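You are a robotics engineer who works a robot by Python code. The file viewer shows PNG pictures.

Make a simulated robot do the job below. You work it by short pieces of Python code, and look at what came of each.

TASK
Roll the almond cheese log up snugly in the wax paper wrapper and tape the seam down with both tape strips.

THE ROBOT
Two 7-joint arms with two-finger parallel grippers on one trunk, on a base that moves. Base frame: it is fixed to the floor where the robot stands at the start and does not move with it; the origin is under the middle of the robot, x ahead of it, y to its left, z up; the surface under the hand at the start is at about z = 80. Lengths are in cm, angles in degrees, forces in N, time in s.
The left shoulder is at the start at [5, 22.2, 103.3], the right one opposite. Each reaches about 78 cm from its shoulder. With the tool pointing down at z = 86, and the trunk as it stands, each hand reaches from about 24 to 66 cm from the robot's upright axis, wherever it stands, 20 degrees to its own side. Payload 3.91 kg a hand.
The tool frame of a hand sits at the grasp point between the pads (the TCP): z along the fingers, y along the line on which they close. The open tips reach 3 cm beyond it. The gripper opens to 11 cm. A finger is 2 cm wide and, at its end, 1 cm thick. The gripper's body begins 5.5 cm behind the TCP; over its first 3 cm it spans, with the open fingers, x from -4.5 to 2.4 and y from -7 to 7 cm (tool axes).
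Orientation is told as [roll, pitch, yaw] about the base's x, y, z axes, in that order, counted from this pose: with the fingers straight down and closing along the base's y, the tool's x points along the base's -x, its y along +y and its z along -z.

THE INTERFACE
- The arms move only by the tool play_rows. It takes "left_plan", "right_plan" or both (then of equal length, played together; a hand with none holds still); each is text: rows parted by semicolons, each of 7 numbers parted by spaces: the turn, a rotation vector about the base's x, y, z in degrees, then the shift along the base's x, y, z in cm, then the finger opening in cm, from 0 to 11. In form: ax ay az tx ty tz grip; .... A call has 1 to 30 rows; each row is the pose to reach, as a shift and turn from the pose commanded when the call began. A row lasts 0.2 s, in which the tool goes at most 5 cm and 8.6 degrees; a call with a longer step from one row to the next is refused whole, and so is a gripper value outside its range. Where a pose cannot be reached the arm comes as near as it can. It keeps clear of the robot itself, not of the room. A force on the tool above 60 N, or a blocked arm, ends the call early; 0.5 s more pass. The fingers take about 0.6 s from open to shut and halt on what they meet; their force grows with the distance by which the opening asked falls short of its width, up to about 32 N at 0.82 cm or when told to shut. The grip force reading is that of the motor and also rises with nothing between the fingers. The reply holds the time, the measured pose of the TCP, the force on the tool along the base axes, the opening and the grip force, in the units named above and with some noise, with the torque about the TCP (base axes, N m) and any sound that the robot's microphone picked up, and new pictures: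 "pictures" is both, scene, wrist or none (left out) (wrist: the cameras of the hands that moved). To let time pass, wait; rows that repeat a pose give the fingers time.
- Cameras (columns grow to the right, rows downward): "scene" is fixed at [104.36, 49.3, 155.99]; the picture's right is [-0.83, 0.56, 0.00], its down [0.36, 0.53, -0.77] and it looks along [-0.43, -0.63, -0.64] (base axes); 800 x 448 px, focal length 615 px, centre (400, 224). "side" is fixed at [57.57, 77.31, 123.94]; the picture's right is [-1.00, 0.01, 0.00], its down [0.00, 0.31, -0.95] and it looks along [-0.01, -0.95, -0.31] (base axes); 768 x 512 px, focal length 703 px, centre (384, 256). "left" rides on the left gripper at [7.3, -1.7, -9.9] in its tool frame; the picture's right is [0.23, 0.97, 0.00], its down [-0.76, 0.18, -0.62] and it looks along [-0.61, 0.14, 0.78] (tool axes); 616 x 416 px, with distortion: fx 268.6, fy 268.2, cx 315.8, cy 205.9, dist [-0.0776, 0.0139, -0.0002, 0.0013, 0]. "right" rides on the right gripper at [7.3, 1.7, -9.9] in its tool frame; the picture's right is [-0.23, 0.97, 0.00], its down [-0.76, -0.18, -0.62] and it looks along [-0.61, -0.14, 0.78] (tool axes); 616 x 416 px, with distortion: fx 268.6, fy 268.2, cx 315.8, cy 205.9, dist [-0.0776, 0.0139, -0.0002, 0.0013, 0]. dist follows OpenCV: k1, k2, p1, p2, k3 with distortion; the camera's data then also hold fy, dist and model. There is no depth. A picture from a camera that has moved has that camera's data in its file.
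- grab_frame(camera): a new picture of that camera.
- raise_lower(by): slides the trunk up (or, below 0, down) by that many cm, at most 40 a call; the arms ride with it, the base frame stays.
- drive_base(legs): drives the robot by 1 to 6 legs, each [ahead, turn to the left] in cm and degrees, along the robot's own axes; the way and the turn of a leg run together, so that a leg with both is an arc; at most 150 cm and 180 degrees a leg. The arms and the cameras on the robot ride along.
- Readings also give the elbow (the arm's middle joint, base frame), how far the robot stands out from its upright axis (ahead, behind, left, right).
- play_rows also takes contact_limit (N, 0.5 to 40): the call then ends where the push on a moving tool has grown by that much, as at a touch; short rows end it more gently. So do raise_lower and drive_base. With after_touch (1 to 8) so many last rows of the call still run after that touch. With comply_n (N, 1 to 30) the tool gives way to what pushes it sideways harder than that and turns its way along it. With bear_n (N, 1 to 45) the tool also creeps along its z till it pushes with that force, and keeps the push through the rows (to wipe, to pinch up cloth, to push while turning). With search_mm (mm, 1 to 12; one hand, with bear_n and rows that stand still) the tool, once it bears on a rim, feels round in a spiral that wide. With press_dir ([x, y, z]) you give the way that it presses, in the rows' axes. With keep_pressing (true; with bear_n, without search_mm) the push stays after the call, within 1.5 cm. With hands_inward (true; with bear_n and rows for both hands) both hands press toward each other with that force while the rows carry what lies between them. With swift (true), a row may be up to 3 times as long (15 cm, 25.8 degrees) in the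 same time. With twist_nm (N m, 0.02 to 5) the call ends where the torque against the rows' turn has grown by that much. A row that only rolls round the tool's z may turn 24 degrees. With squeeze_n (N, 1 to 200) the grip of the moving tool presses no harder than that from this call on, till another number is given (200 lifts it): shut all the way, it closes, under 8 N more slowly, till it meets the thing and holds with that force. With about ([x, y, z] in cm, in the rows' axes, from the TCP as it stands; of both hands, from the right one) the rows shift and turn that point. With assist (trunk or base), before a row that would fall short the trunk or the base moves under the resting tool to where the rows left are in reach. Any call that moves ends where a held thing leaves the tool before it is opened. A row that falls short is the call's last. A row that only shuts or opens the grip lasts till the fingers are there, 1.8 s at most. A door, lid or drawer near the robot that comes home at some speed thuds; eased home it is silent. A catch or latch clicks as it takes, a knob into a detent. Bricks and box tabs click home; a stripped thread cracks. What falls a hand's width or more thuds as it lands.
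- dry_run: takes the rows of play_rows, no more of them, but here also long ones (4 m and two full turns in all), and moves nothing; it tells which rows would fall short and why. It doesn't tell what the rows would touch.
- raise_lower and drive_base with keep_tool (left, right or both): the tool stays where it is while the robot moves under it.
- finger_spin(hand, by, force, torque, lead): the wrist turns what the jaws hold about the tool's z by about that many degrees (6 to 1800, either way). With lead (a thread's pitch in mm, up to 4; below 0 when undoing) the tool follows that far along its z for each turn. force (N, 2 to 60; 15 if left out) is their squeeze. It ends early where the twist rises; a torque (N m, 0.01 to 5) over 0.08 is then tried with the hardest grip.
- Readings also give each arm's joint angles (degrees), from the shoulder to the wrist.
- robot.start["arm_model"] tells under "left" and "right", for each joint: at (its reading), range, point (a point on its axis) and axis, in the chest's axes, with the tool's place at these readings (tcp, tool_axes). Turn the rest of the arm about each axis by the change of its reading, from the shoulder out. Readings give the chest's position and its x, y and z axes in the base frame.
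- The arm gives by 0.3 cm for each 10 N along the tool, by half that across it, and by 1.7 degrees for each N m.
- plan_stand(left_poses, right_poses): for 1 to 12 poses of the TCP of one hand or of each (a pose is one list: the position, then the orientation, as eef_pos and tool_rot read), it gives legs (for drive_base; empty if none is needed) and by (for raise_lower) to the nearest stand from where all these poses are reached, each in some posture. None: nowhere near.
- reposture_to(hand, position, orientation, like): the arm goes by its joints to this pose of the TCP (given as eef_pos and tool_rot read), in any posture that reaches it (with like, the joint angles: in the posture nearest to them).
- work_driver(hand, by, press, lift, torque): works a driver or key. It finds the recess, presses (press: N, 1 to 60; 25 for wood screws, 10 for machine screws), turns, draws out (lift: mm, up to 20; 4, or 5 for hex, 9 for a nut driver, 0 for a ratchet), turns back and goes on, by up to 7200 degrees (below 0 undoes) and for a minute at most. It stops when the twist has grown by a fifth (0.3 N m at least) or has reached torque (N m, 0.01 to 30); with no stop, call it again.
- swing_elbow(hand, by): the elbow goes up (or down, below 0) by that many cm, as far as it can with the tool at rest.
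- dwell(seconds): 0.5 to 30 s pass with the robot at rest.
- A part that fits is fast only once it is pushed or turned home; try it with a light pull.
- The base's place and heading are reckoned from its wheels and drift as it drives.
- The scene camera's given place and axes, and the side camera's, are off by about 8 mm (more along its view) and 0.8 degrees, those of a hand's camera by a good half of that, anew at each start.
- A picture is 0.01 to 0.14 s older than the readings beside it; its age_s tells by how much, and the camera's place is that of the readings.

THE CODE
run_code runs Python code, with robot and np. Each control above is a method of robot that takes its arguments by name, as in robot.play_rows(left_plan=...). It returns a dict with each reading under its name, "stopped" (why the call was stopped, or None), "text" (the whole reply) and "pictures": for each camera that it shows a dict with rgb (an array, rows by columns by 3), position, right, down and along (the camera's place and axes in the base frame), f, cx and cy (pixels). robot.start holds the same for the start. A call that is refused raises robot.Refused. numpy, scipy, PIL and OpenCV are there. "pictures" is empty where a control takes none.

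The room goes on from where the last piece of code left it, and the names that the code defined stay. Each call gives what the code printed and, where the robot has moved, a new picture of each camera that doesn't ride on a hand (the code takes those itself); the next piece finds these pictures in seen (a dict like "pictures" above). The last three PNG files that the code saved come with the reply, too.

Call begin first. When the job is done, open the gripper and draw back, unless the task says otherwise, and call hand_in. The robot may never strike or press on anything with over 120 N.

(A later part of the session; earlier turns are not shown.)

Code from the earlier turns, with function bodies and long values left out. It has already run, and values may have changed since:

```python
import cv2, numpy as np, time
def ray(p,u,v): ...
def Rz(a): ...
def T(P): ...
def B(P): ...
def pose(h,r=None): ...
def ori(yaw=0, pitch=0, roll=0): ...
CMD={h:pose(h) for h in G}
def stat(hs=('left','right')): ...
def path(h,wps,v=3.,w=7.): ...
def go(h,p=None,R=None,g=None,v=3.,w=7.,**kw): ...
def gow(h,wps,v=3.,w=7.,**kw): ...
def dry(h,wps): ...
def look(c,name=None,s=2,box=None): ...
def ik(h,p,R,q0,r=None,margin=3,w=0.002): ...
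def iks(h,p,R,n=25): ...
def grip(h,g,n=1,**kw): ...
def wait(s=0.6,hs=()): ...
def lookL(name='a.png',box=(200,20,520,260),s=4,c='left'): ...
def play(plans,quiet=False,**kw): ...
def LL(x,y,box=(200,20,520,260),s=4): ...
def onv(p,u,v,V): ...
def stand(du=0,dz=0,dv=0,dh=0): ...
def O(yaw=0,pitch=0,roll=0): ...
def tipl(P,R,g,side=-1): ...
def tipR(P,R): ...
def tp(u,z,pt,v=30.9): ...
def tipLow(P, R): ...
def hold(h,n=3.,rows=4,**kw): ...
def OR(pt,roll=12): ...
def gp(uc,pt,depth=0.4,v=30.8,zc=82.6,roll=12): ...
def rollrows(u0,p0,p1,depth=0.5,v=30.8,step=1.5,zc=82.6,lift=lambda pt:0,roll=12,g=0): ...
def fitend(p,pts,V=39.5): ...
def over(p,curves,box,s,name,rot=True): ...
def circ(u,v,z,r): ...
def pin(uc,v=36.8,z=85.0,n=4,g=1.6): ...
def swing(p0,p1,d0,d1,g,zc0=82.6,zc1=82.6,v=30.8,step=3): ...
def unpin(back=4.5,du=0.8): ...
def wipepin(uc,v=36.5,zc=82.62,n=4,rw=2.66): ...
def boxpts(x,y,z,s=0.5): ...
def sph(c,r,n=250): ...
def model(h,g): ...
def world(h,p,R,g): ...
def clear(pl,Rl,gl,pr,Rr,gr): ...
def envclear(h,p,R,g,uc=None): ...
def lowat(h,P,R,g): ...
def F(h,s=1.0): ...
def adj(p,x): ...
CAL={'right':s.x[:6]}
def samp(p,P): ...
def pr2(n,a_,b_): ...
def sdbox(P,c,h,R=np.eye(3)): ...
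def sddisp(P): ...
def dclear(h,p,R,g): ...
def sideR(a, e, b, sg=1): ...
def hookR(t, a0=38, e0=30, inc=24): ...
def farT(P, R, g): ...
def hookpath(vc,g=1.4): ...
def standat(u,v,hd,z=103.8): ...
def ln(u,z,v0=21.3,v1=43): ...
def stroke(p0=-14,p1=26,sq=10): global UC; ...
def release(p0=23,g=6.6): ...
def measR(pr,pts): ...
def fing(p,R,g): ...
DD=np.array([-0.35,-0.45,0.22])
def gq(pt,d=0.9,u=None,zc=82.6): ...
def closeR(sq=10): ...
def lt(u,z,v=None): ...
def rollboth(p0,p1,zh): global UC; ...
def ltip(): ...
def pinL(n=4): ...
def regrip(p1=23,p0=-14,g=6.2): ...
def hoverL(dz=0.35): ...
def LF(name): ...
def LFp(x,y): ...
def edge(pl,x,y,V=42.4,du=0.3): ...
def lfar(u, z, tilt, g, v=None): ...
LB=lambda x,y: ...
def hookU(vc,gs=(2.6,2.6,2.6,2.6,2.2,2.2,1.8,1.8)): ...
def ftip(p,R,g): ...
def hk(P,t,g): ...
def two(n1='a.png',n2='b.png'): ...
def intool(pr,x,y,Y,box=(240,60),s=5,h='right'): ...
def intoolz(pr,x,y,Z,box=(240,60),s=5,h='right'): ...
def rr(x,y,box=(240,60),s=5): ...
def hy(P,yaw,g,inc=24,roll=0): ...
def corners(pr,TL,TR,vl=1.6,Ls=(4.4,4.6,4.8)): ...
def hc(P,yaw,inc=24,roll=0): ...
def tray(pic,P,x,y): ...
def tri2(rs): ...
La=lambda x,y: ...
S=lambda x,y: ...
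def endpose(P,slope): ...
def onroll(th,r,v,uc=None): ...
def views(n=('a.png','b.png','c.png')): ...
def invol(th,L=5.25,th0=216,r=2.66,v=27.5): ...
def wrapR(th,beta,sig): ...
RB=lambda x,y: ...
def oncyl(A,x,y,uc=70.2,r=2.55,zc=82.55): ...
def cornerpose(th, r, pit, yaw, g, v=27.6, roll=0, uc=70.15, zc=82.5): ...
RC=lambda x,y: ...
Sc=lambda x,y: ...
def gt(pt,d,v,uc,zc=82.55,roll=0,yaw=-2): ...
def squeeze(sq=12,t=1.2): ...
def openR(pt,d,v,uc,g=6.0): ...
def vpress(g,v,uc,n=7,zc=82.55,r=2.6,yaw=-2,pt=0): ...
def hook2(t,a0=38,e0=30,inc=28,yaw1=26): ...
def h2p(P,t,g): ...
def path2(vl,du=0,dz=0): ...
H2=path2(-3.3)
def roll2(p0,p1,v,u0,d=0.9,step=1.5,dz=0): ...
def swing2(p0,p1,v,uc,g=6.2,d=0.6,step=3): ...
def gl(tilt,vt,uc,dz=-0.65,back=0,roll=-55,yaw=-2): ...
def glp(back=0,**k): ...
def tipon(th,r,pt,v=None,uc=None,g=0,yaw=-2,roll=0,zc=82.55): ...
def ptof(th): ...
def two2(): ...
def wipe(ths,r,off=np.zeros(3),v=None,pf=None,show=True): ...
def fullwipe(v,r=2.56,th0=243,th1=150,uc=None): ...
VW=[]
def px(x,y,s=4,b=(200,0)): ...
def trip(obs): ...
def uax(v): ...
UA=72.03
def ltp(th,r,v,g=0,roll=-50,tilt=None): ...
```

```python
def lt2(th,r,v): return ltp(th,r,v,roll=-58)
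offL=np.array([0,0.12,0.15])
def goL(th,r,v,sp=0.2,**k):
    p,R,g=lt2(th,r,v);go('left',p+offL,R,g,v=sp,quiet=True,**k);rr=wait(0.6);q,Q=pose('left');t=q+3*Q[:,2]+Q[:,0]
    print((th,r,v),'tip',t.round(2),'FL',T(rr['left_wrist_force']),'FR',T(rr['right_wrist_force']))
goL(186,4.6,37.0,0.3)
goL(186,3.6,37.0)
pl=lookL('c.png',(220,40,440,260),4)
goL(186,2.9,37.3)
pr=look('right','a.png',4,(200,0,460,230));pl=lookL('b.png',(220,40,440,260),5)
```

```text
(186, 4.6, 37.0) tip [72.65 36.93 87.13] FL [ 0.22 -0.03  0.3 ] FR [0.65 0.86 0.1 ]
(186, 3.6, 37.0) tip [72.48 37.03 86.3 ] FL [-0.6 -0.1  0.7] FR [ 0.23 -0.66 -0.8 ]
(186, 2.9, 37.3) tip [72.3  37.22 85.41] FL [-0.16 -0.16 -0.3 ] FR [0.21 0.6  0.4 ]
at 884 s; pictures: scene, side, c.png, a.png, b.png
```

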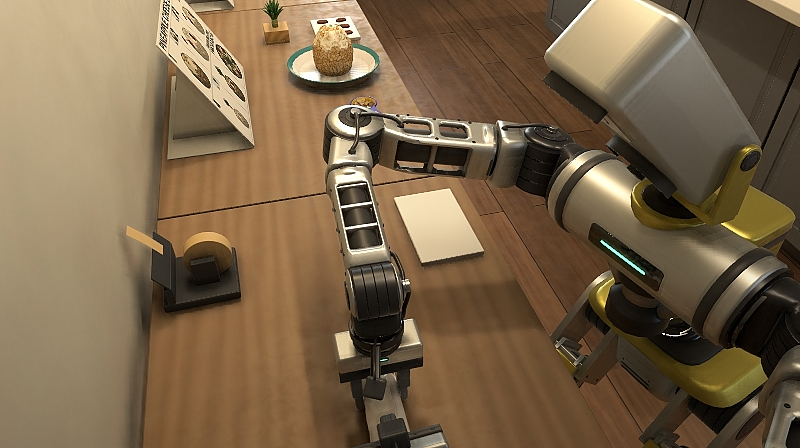

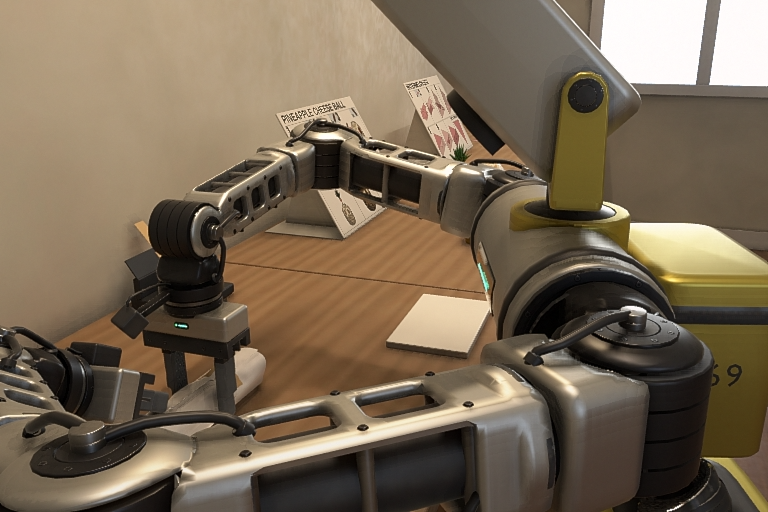

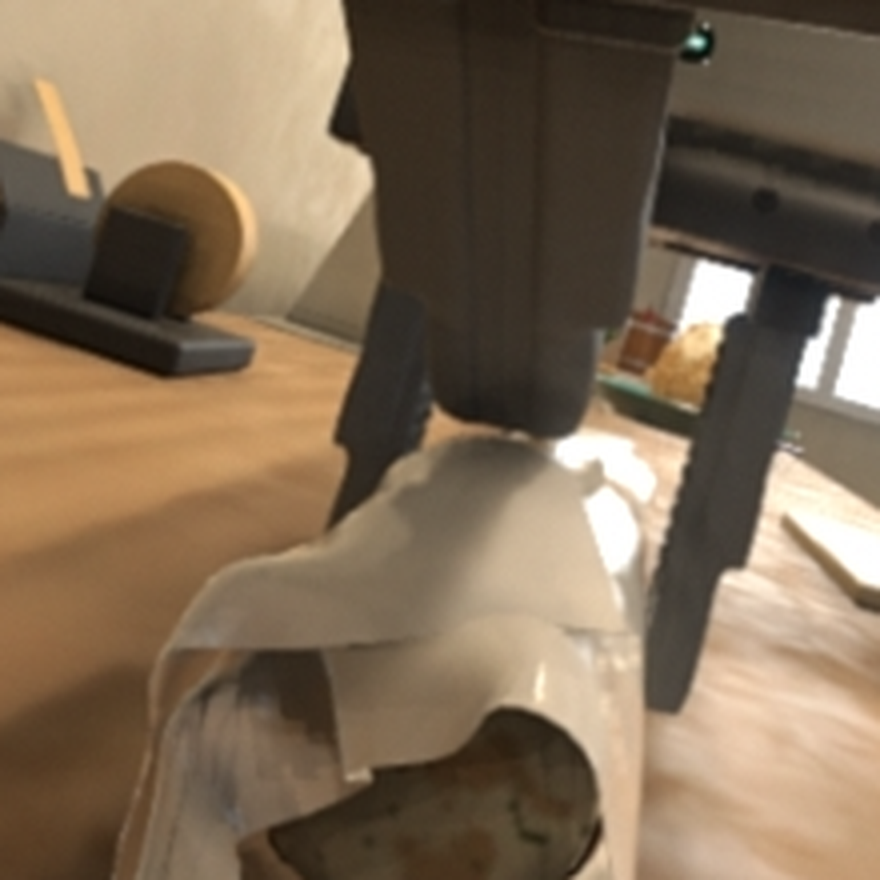

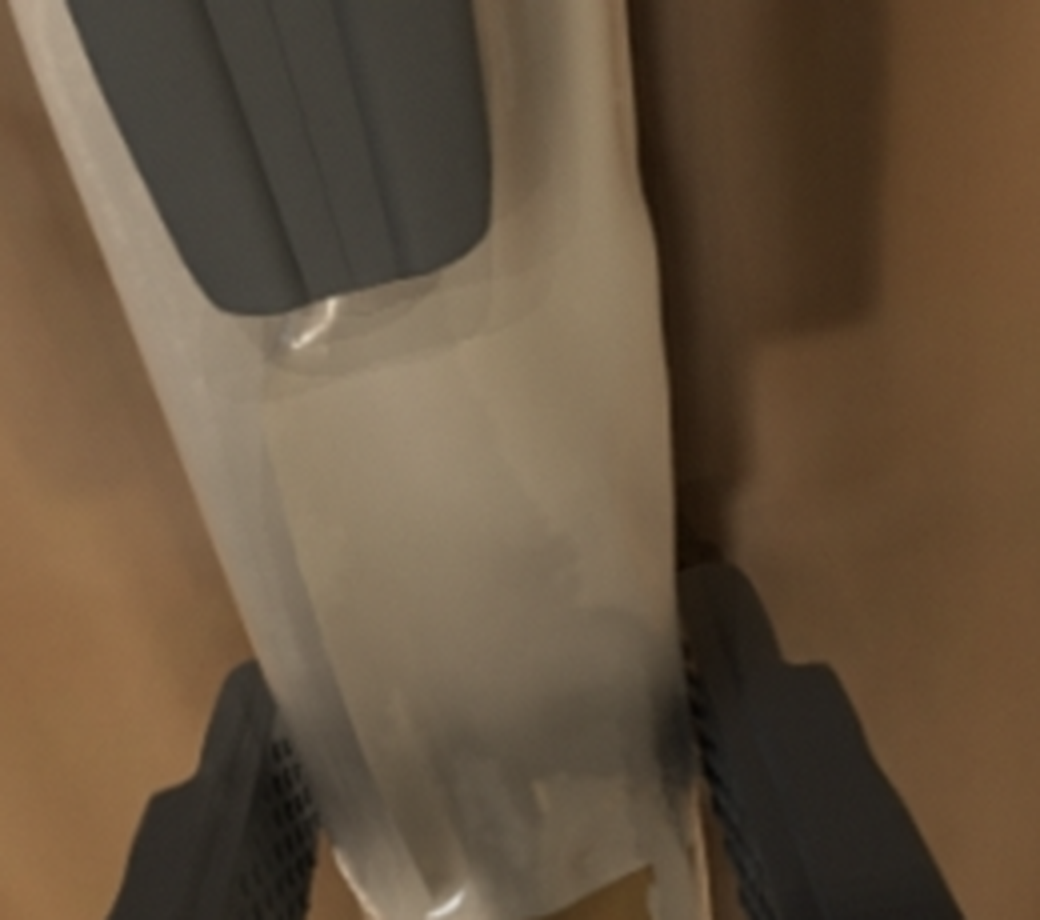

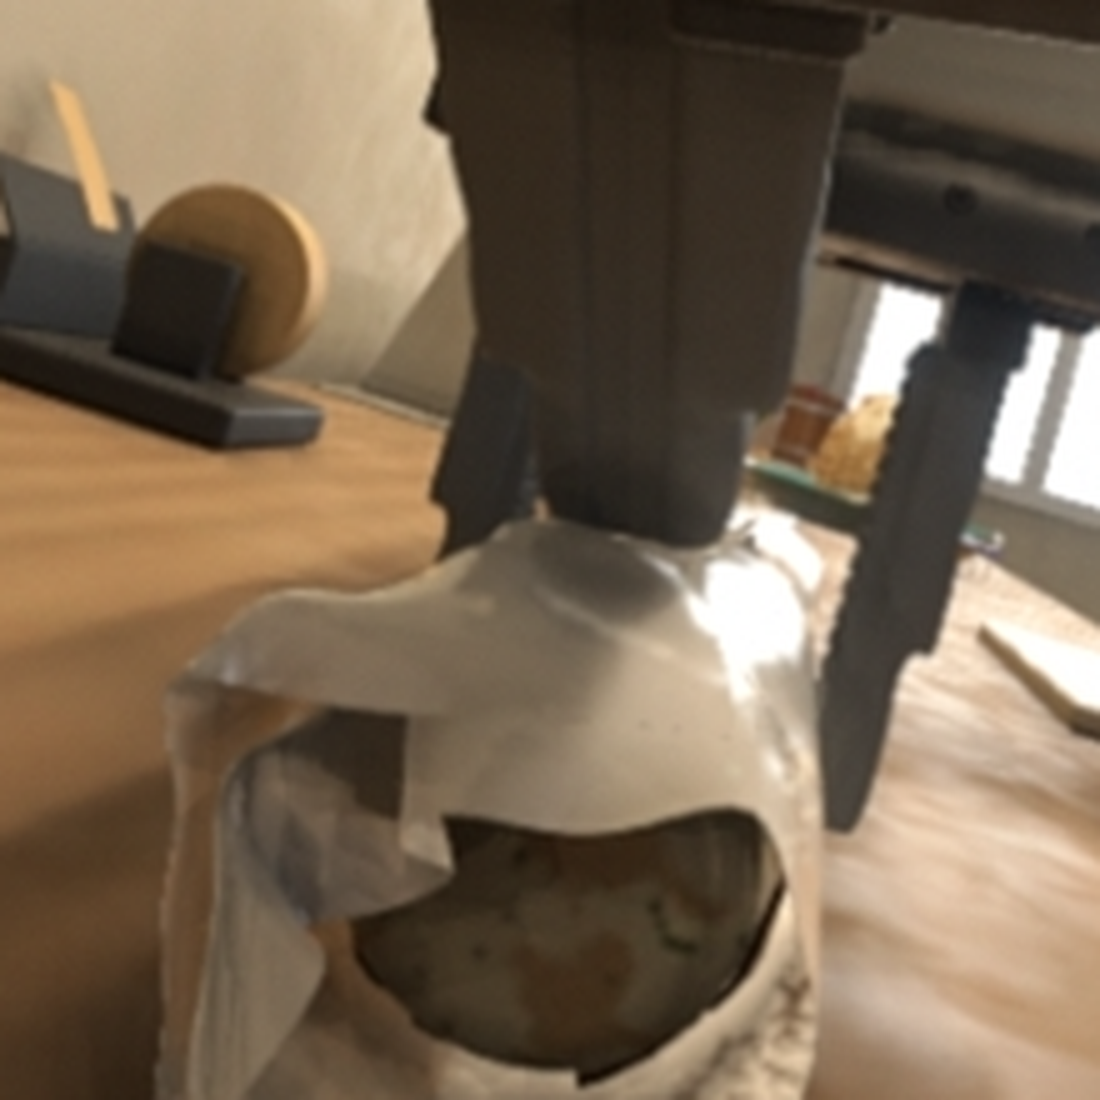

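```python
goL(186,2.6,37.2,0.1)
goL(186,2.45,37.3,0.1)
pl=lookL('c.png',(220,40,440,260),4)
goL(184,2.42,37.85,0.1)
pr=look('right','a.png',4,(200,0,460,230));pl=lookL('b.png',(220,40,440,260),5)
```

```text
(186, 2.6, 37.2) tip [72.35 37.3  85.21] FL [ 0.57 -0.12  1.4 ] FR [-0.47 -0.48 -0.2 ]
(186, 2.45, 37.3) tip [72.25 37.28 85.04] FL [-0.37 -0.45  2.6 ] FR [ 0.41  0.04 -0.3 ]
(184, 2.42, 37.85) tip [72.31 37.91 85.1 ] FL [-0.49 -1.34  2.6 ] FR [ 0.59  0.42 -0.2 ]
at 889 s; pictures: scene, side, c.png, a.png, b.png
```

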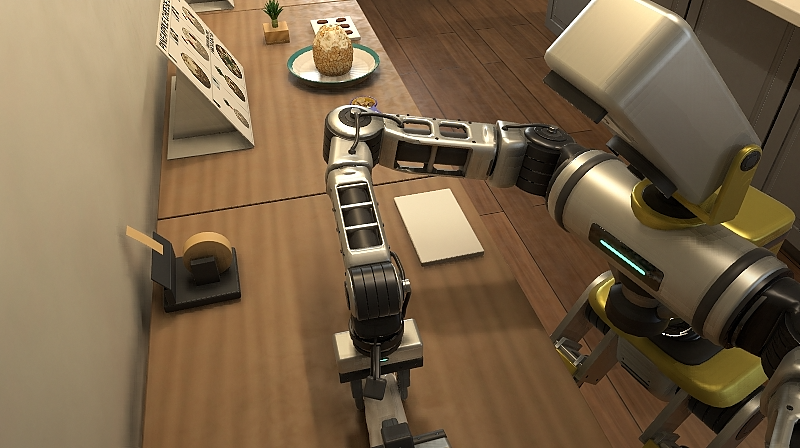

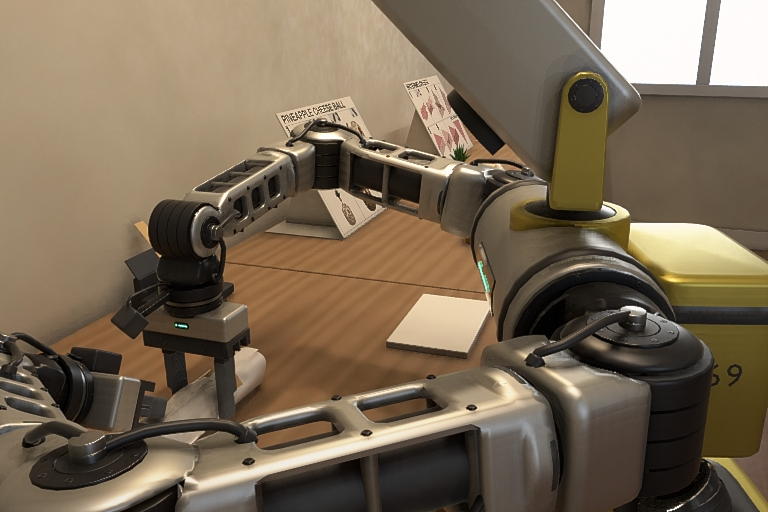

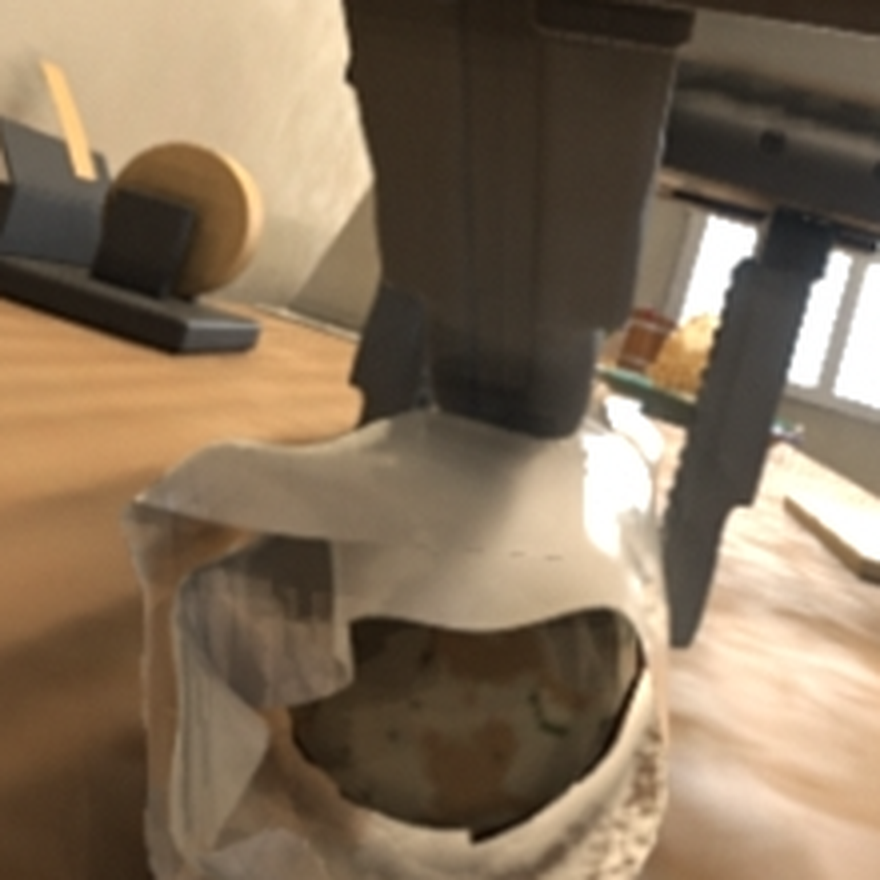

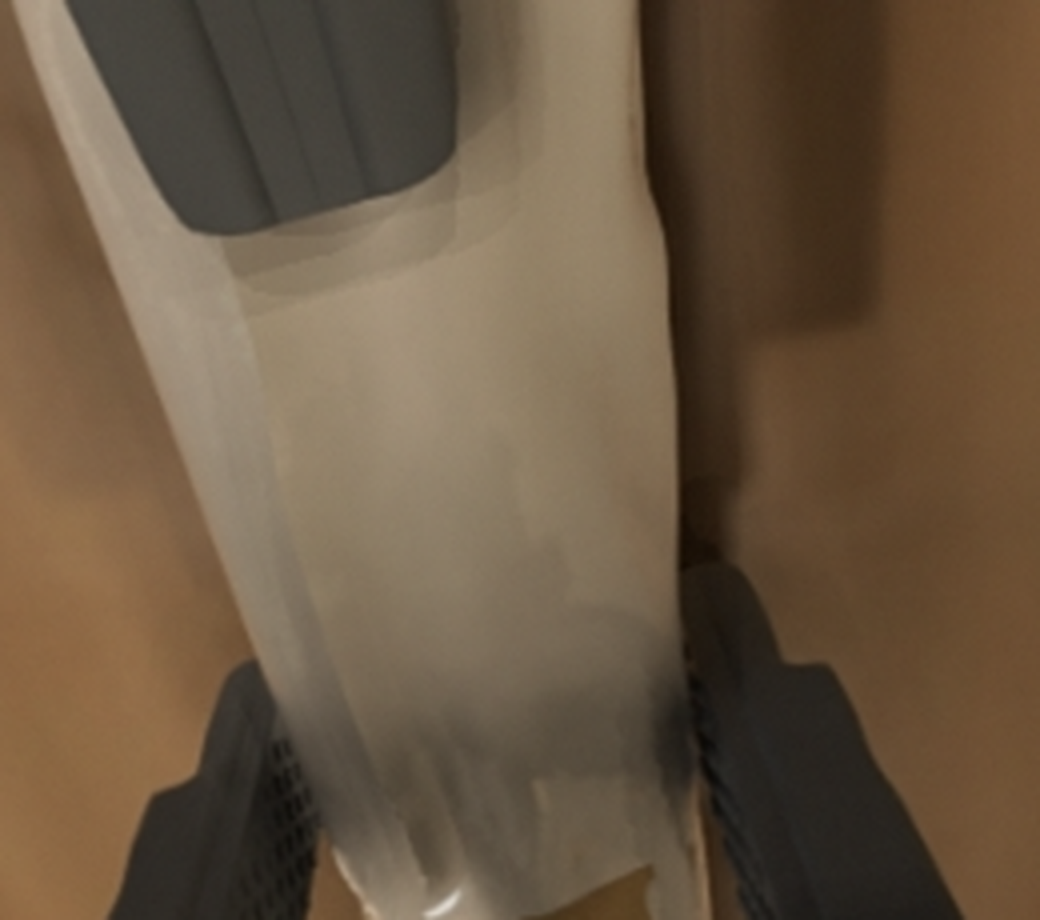

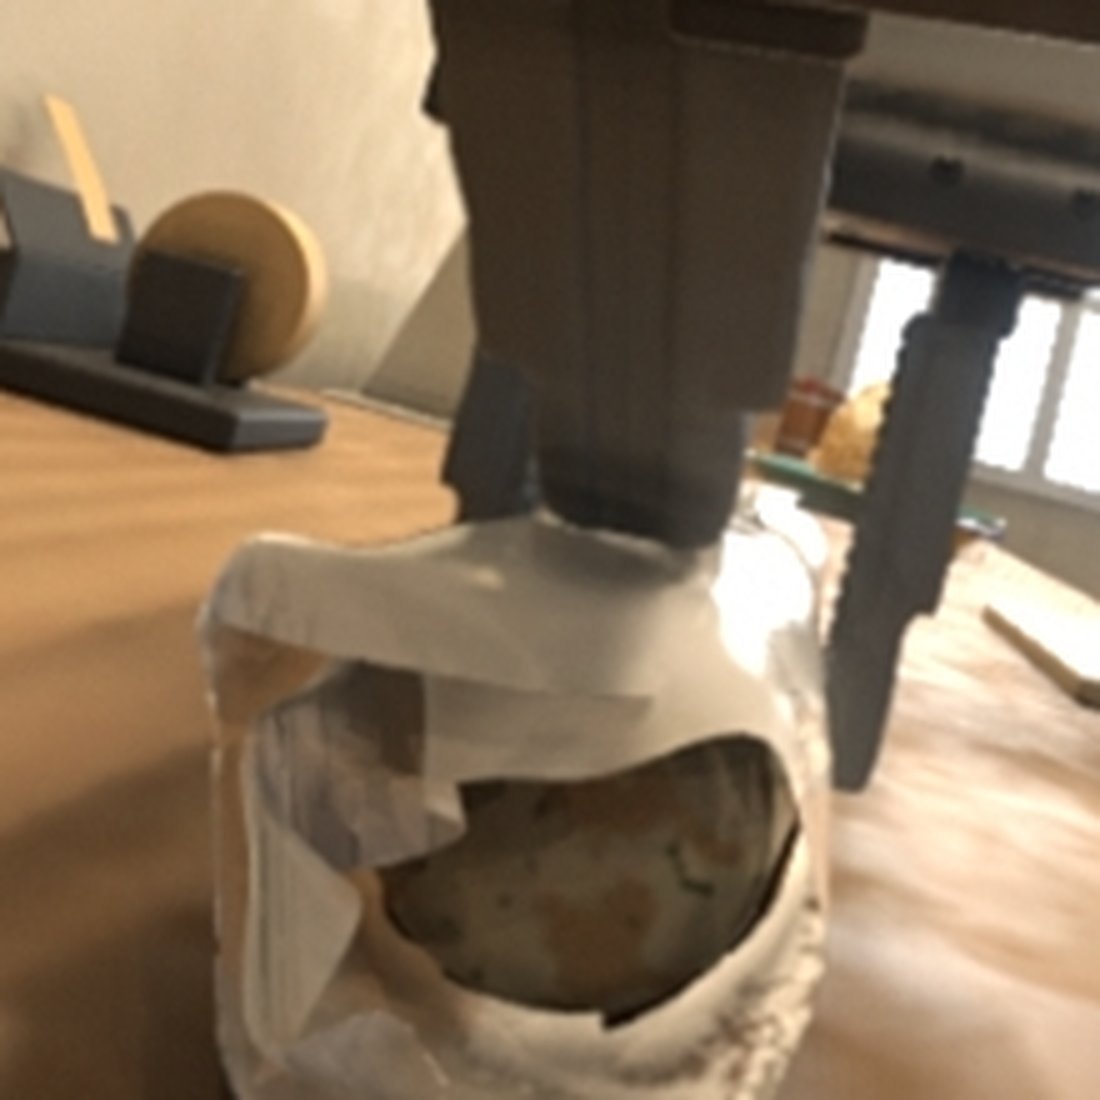

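```python
goL(179,2.42,37.85,0.08)
pr=look('right','c.png',4,(200,0,460,230))
goL(174,2.42,37.85,0.08)
pr=look('right','a.png',4,(200,0,460,230));pl=lookL('b.png',(220,20,440,240),5)
```

```text
(179, 2.42, 37.85) tip [72.02 37.98 84.97] FL [ 0.89 -0.11 -0.2 ] FR [-0.03  0.09 -0.4 ]
(174, 2.42, 37.85) tip [71.81 37.83 85.07] FL [ 1.49 -0.33  1.  ] FR [-0.68  1.03  0.5 ]
at 893 s; pictures: scene, side, c.png, a.png, b.png
```

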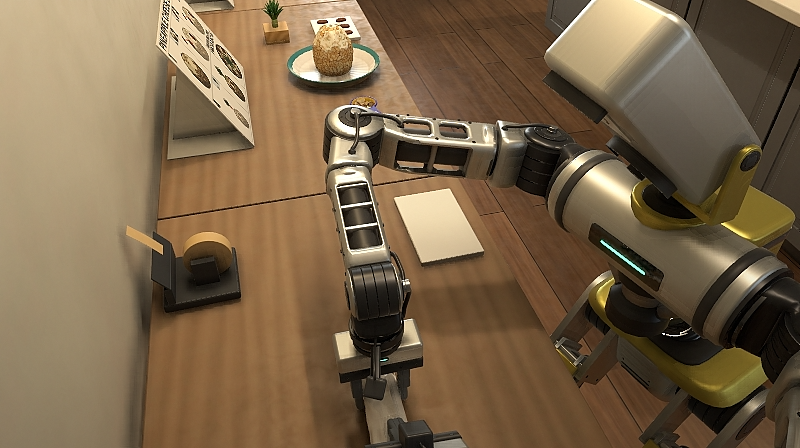

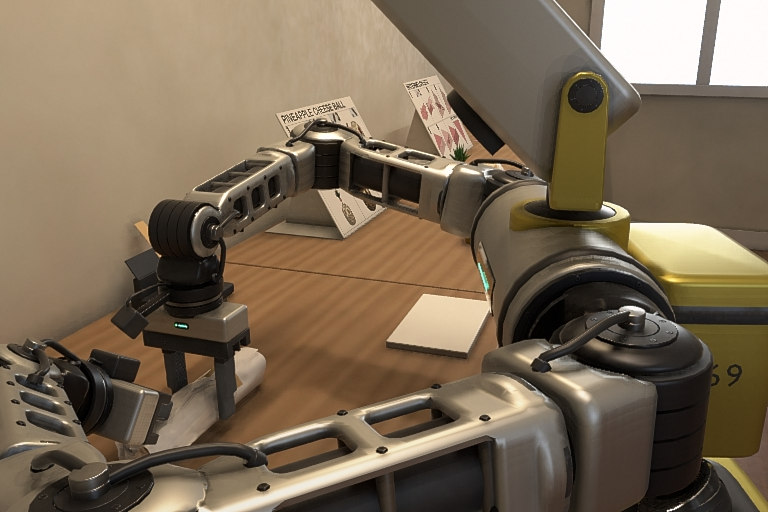

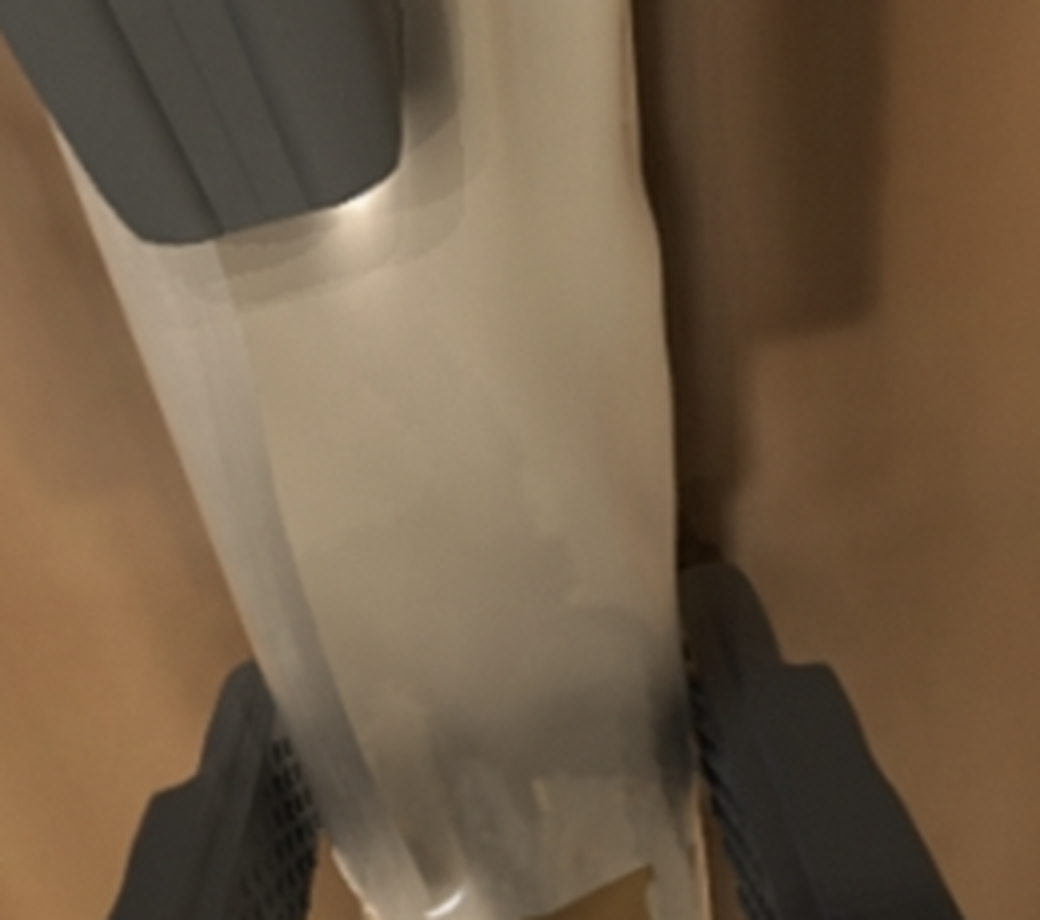

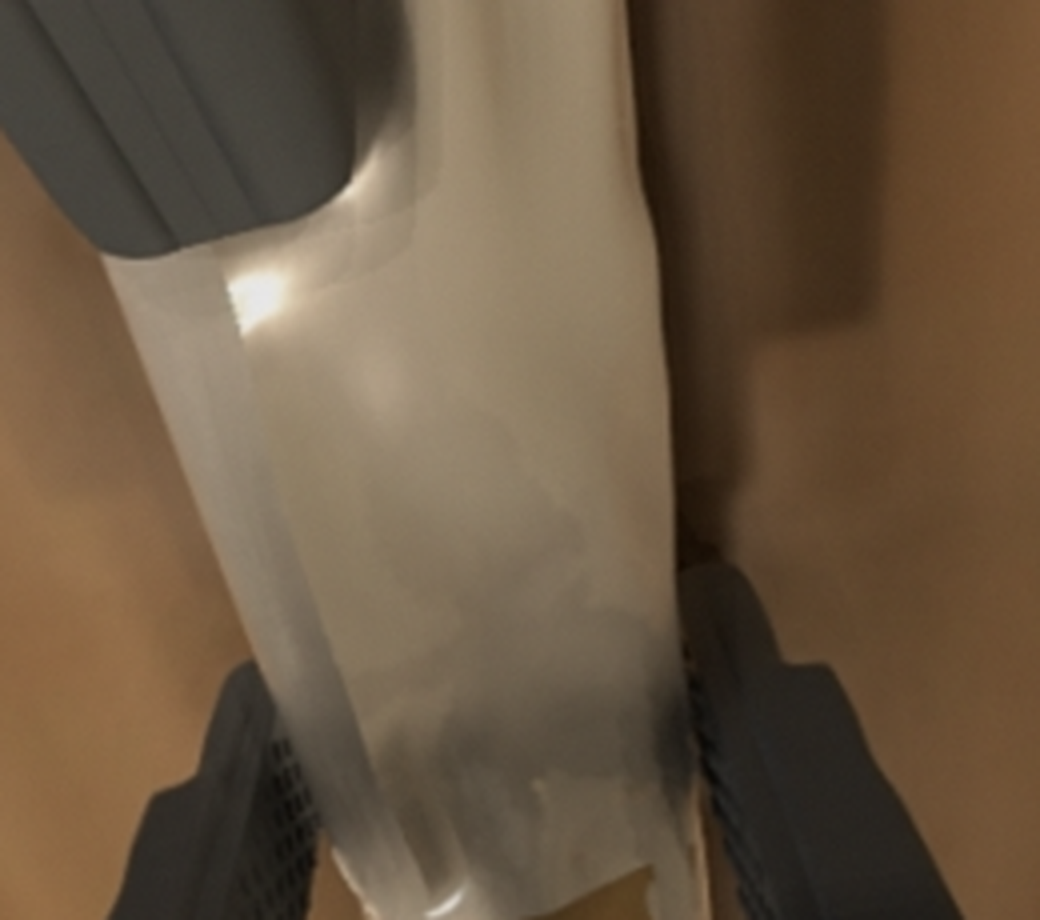

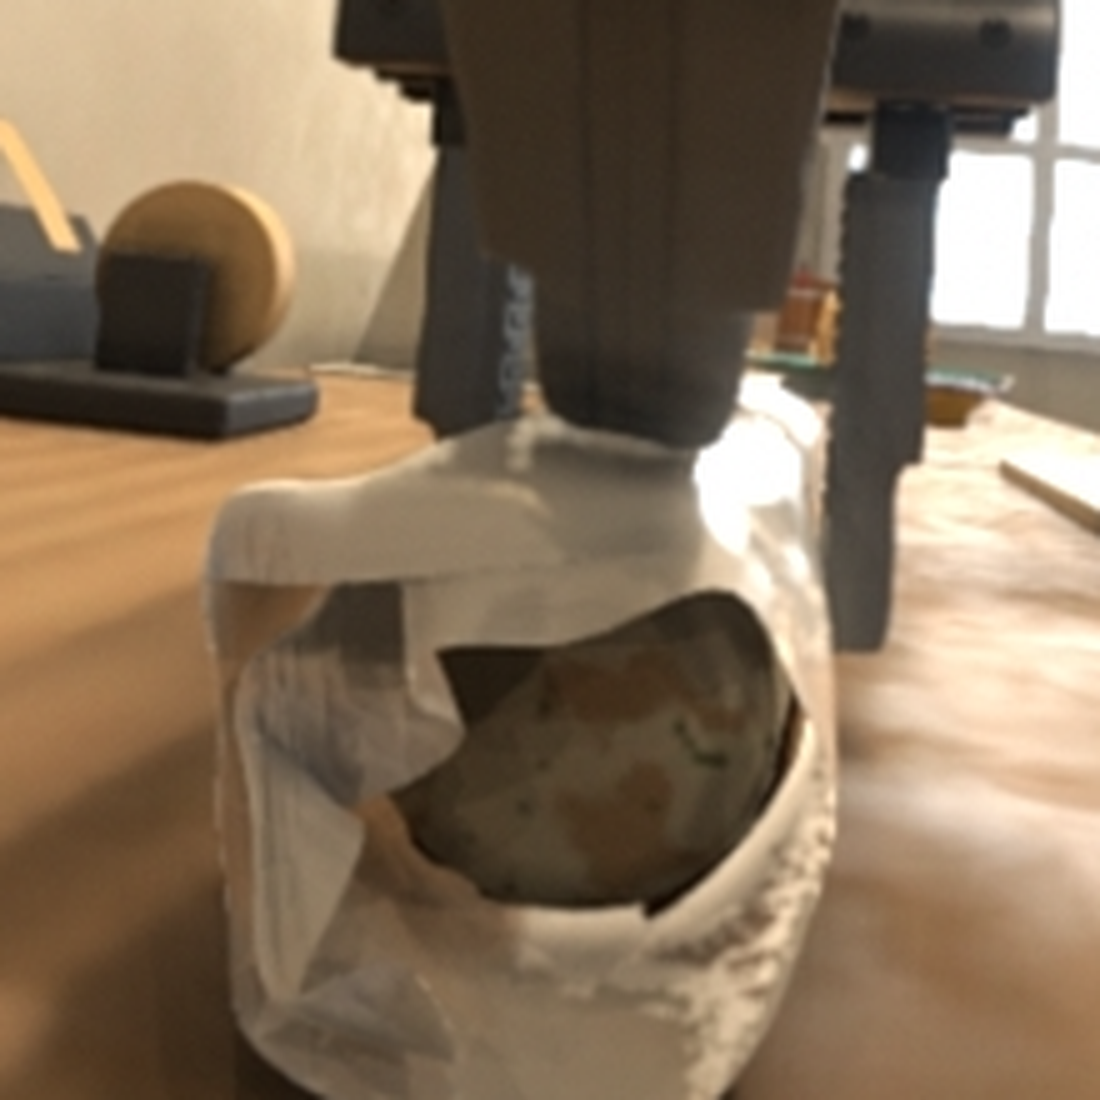

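```python
goL(174,2.62,37.85,0.1)
goL(183,2.62,37.75,0.1)
goL(183,2.42,37.75,0.08)
pinL(3)
play({'right':[(*gt(0,0.9-0.2*k,30.0,uax(30)),gg) for k,gg in [(0.5,5.5),(1,6.5),(1,7)]]},quiet=True)
p,R=CMD['right']
w1=(p+[0,-2.5,0.5],R,7);w2=(np.array([72,27.0,91.]),ori(-90,0,15),7)
print([clear(*CMD['left'],0,*w) for w in path('right',[w1,w2],1,5)])
gow('right',[w1,w2],v=1.0,w=5,quiet=True)
w3=(np.array([72,30.5,90.5]),ori(-90,0,20),7);print(clear(*CMD['left'],0,*w3))
if clear(*CMD['left'],0,*w3)>2: go('right',*w3,v=1)
wait(0.5,['left'])
pr=look('right','a.png',4,(200,0,460,230));A=adj(pr,CAL['right'])
def grid(A,name,box=(200,0,460,230),s=4,vs=(27,29,31,33,35,37),ths=(150,180,210)):
    cur=[(np.array([[uax(v)-2.6*np.sin(a),v,82.55-2.6*np.cos(a)] for a in np.radians(np.arange(80,281,10))]),'red') for v in vs]
    cur+=[(np.array([[uax(v)-2.6*np.sin(a),v,82.55-2.6*np.cos(a)] for v in (24,40)]),'blue') for a in np.radians(ths)]
    over(A,cur,box,s,name,rot=False)
grid(A,'b.png')
pl=lookL('c.png',(220,20,440,240),4)
```

```text
(174, 2.62, 37.85) tip [71.92 37.82 85.29] FL [ 0.13 -0.06  0.3 ] FR [-0.44 -0.26 -0.4 ]
(183, 2.62, 37.75) tip [72.1  37.88 85.19] FL [0.5  0.07 0.4 ] FR [ 0.38  0.13 -0.6 ]
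(183, 2.42, 37.75) tip [72.19 37.92 84.97] FL [-0.08 -0.98  0.7 ] FR [-0.61  0.84  0.4 ]
pin [72.2  37.91 84.96] [-0.47 -0.17  3.7 ]
[np.float64(3.37), np.float64(4.22), np.float64(5.07), np.float64(5.97), np.float64(7.0), np.float64(8.09), np.float64(8.48), np.float64(8.46), np.float64(8.56)]
5.1
right p [71.97 30.54 90.44] z [-0.01  0.34 -0.94] y [ 1.    0.   -0.01] F [-0.21 -0.92 -0.6 ] gap 7.05 gf 0.0 err [-0.03  0.04 -0.06] q [103  45 -94 111 -76  72  -8]
left p [72.42 39.92 87.4 ] z [-0.06 -0.84 -0.53] y [ 1.   -0.03 -0.05] F [0.79 0.17 3.4 ] gap 0.01 gf 0.5 err [0.02 0.01 0.  ] q [ 89  29 -97  82 -33  59 106]
at 905 s; pictures: scene, side, a.png, b.png, c.png
```

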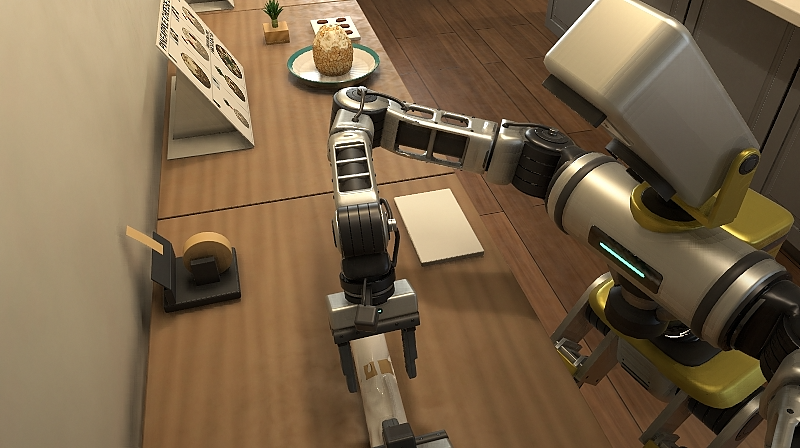

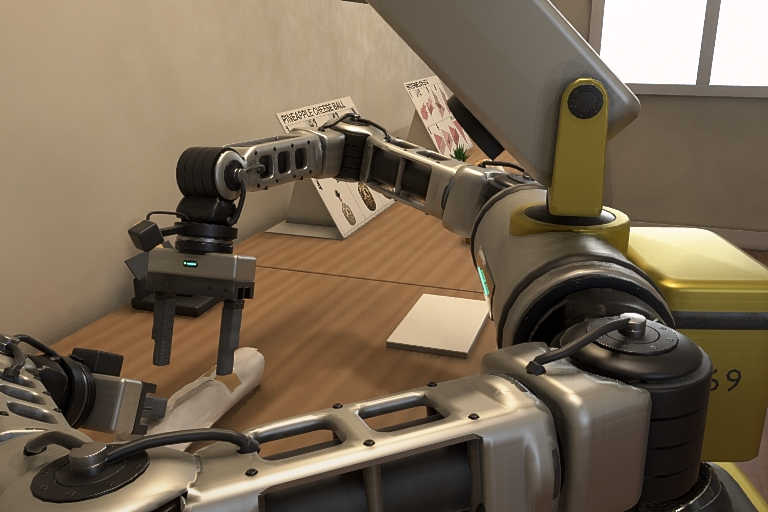

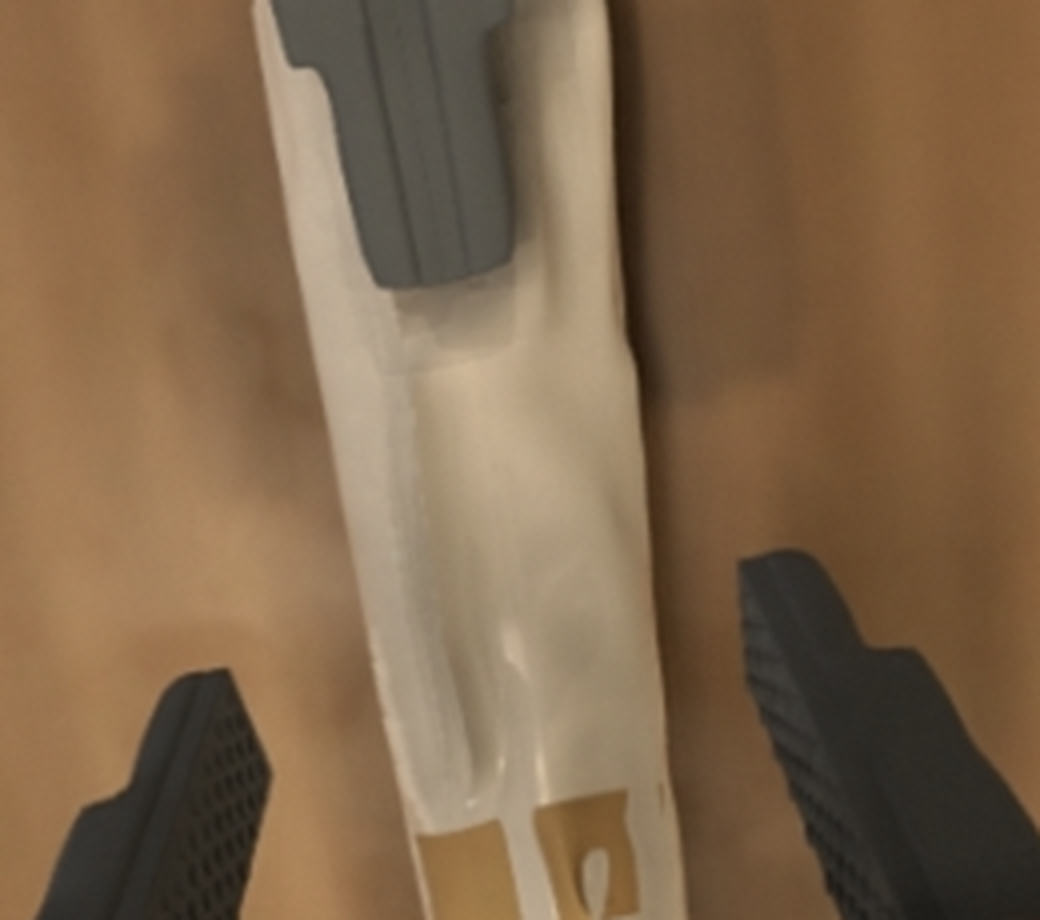

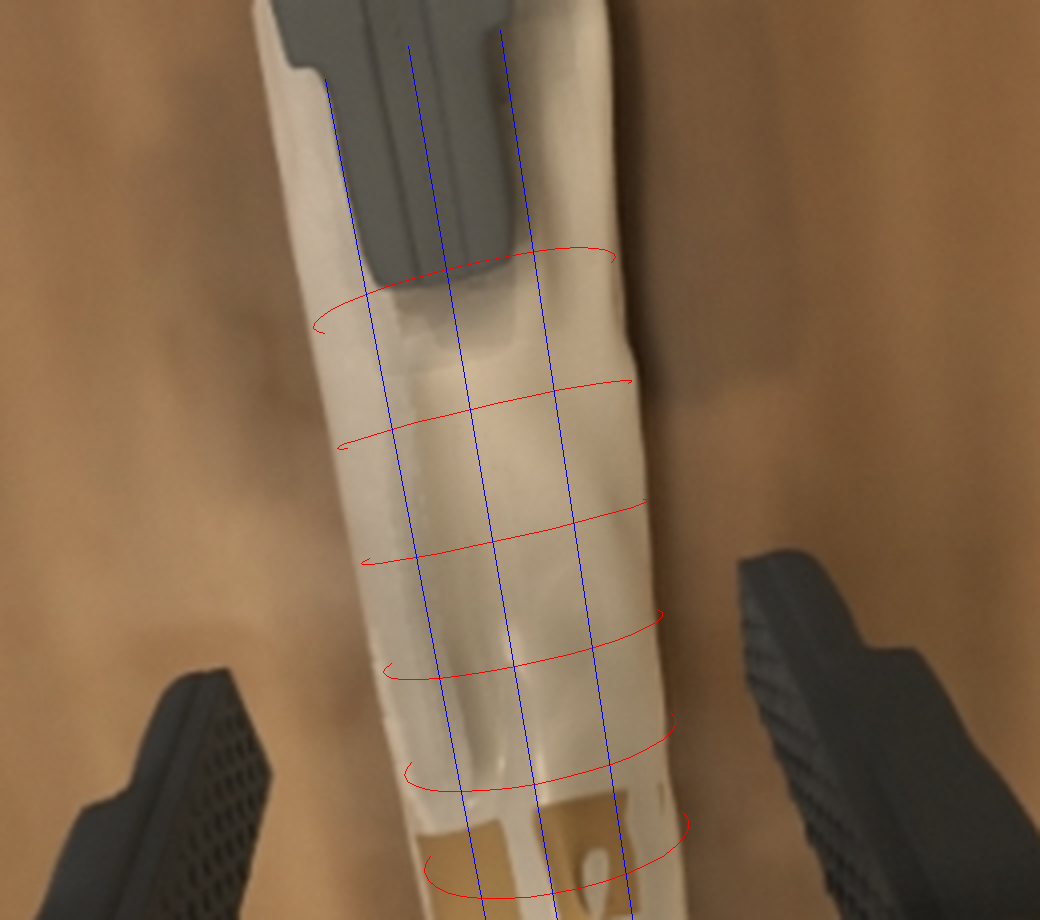

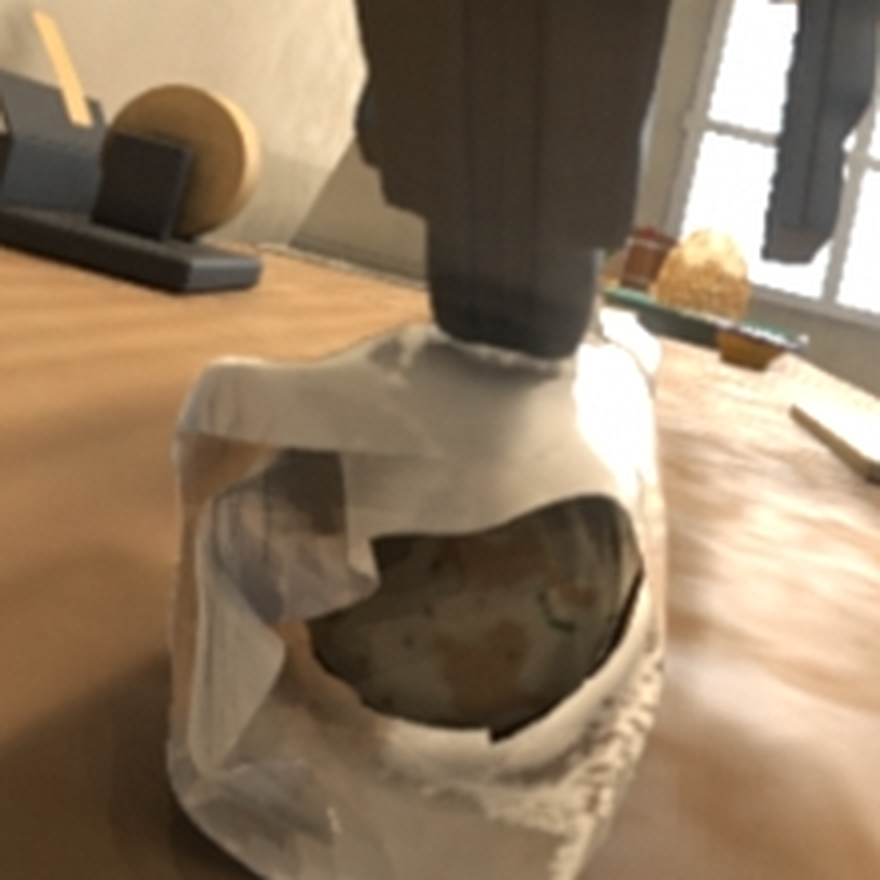

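```python
UA=71.95
WP=[(np.array([72,24,97.]),ori(-90,0,10),2.6),(np.array([75,20,102.]),ori(-150,-15),2.6),(np.array([90,14,101.]),ori(-215,-30,-15),2.6),(H2[0][0]+[-4,4,4],H2[0][1],2.6)]
rows=path('right',WP,2.5,7)
C=np.array([dclear('right',p-DD,R,g) for p,R,g in rows]);print(len(rows),C.min(0),min(clear(*CMD['left'],0,*w) for w in rows))
dry('right',[w[:2] for w in WP]+[h[:2] for h in H2])
print([dclear('right',p-DD,R,g) for p,R,g in H2])
```

```text
29 [ 5.16  6.63  3.42  9.38 14.13] 6.98
every row is in reach
[array([ 1.16,  2.63,  0.73,  2.93, 10.13]), array([ 1.01,  2.48,  0.55,  1.29, 10.03]), array([0.81, 2.28, 0.3 , 0.98, 9.88]), array([1.01, 2.48, 0.49, 1.  , 9.93]), array([ 1.38,  2.77,  1.01,  2.25, 11.66]), array([ 1.55,  2.71,  1.28,  3.53, 13.58]), array([ 1.61,  2.38,  1.42,  4.82, 14.43]), array([ 1.67,  1.98,  1.14,  5.95, 14.65])]
at 905 s; pictures: scene, side
```

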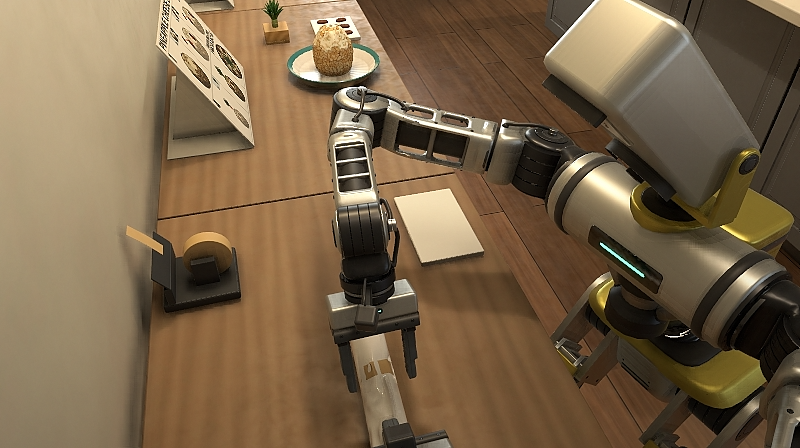

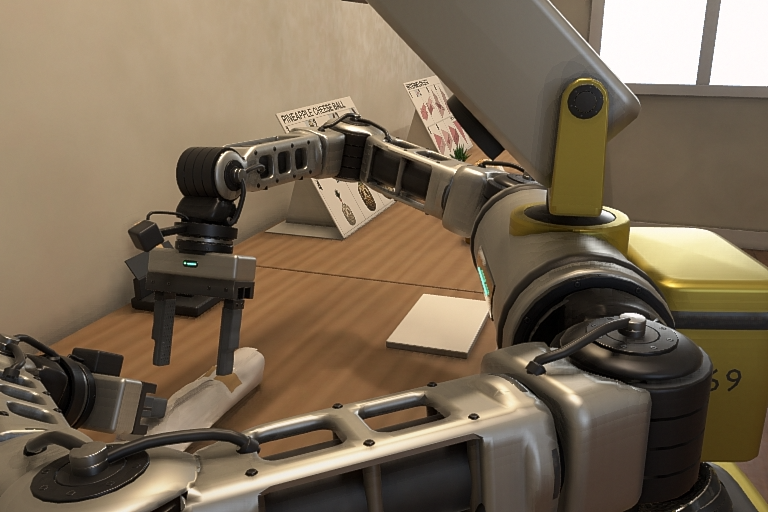

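```python
gow('right',WP,v=2.0,w=6,quiet=True);wait(0.5);stat()
pr=look('right','a.png',2)
A=adj(pr,CAL['right'])
S2=np.array([[101.2,-3.3,86.9],[102.4,-3.3,88.4],[105.4,-3.3,92.3],[105.4,-5.65,92.3],[102.4,-5.65,88.4],[101.2,-5.65,86.9]])
over(A,[(S2,'red')],(220,20,460,260),4,'b.png',rot=False)
```

```text
left p [72.43 39.92 87.4 ] z [-0.06 -0.84 -0.53] y [ 1.   -0.03 -0.05] F [ 0.24 -0.98  3.1 ] gap 0.01 gf 0.4 err [0.03 0.01 0.  ] q [ 89  29 -97  82 -33  59 105]
right p [97.46  4.27 95.  ] z [ 0.54 -0.67 -0.5 ] y [-0.78 -0.62 -0.01] F [-0.08  1.14 -0.4 ] gap 2.65 gf 0.0 err [-0.06 -0.07 -0.13] q [ 112   41 -121   78 -129   91  105]
at 913 s; pictures: scene, side, a.png, b.png
```

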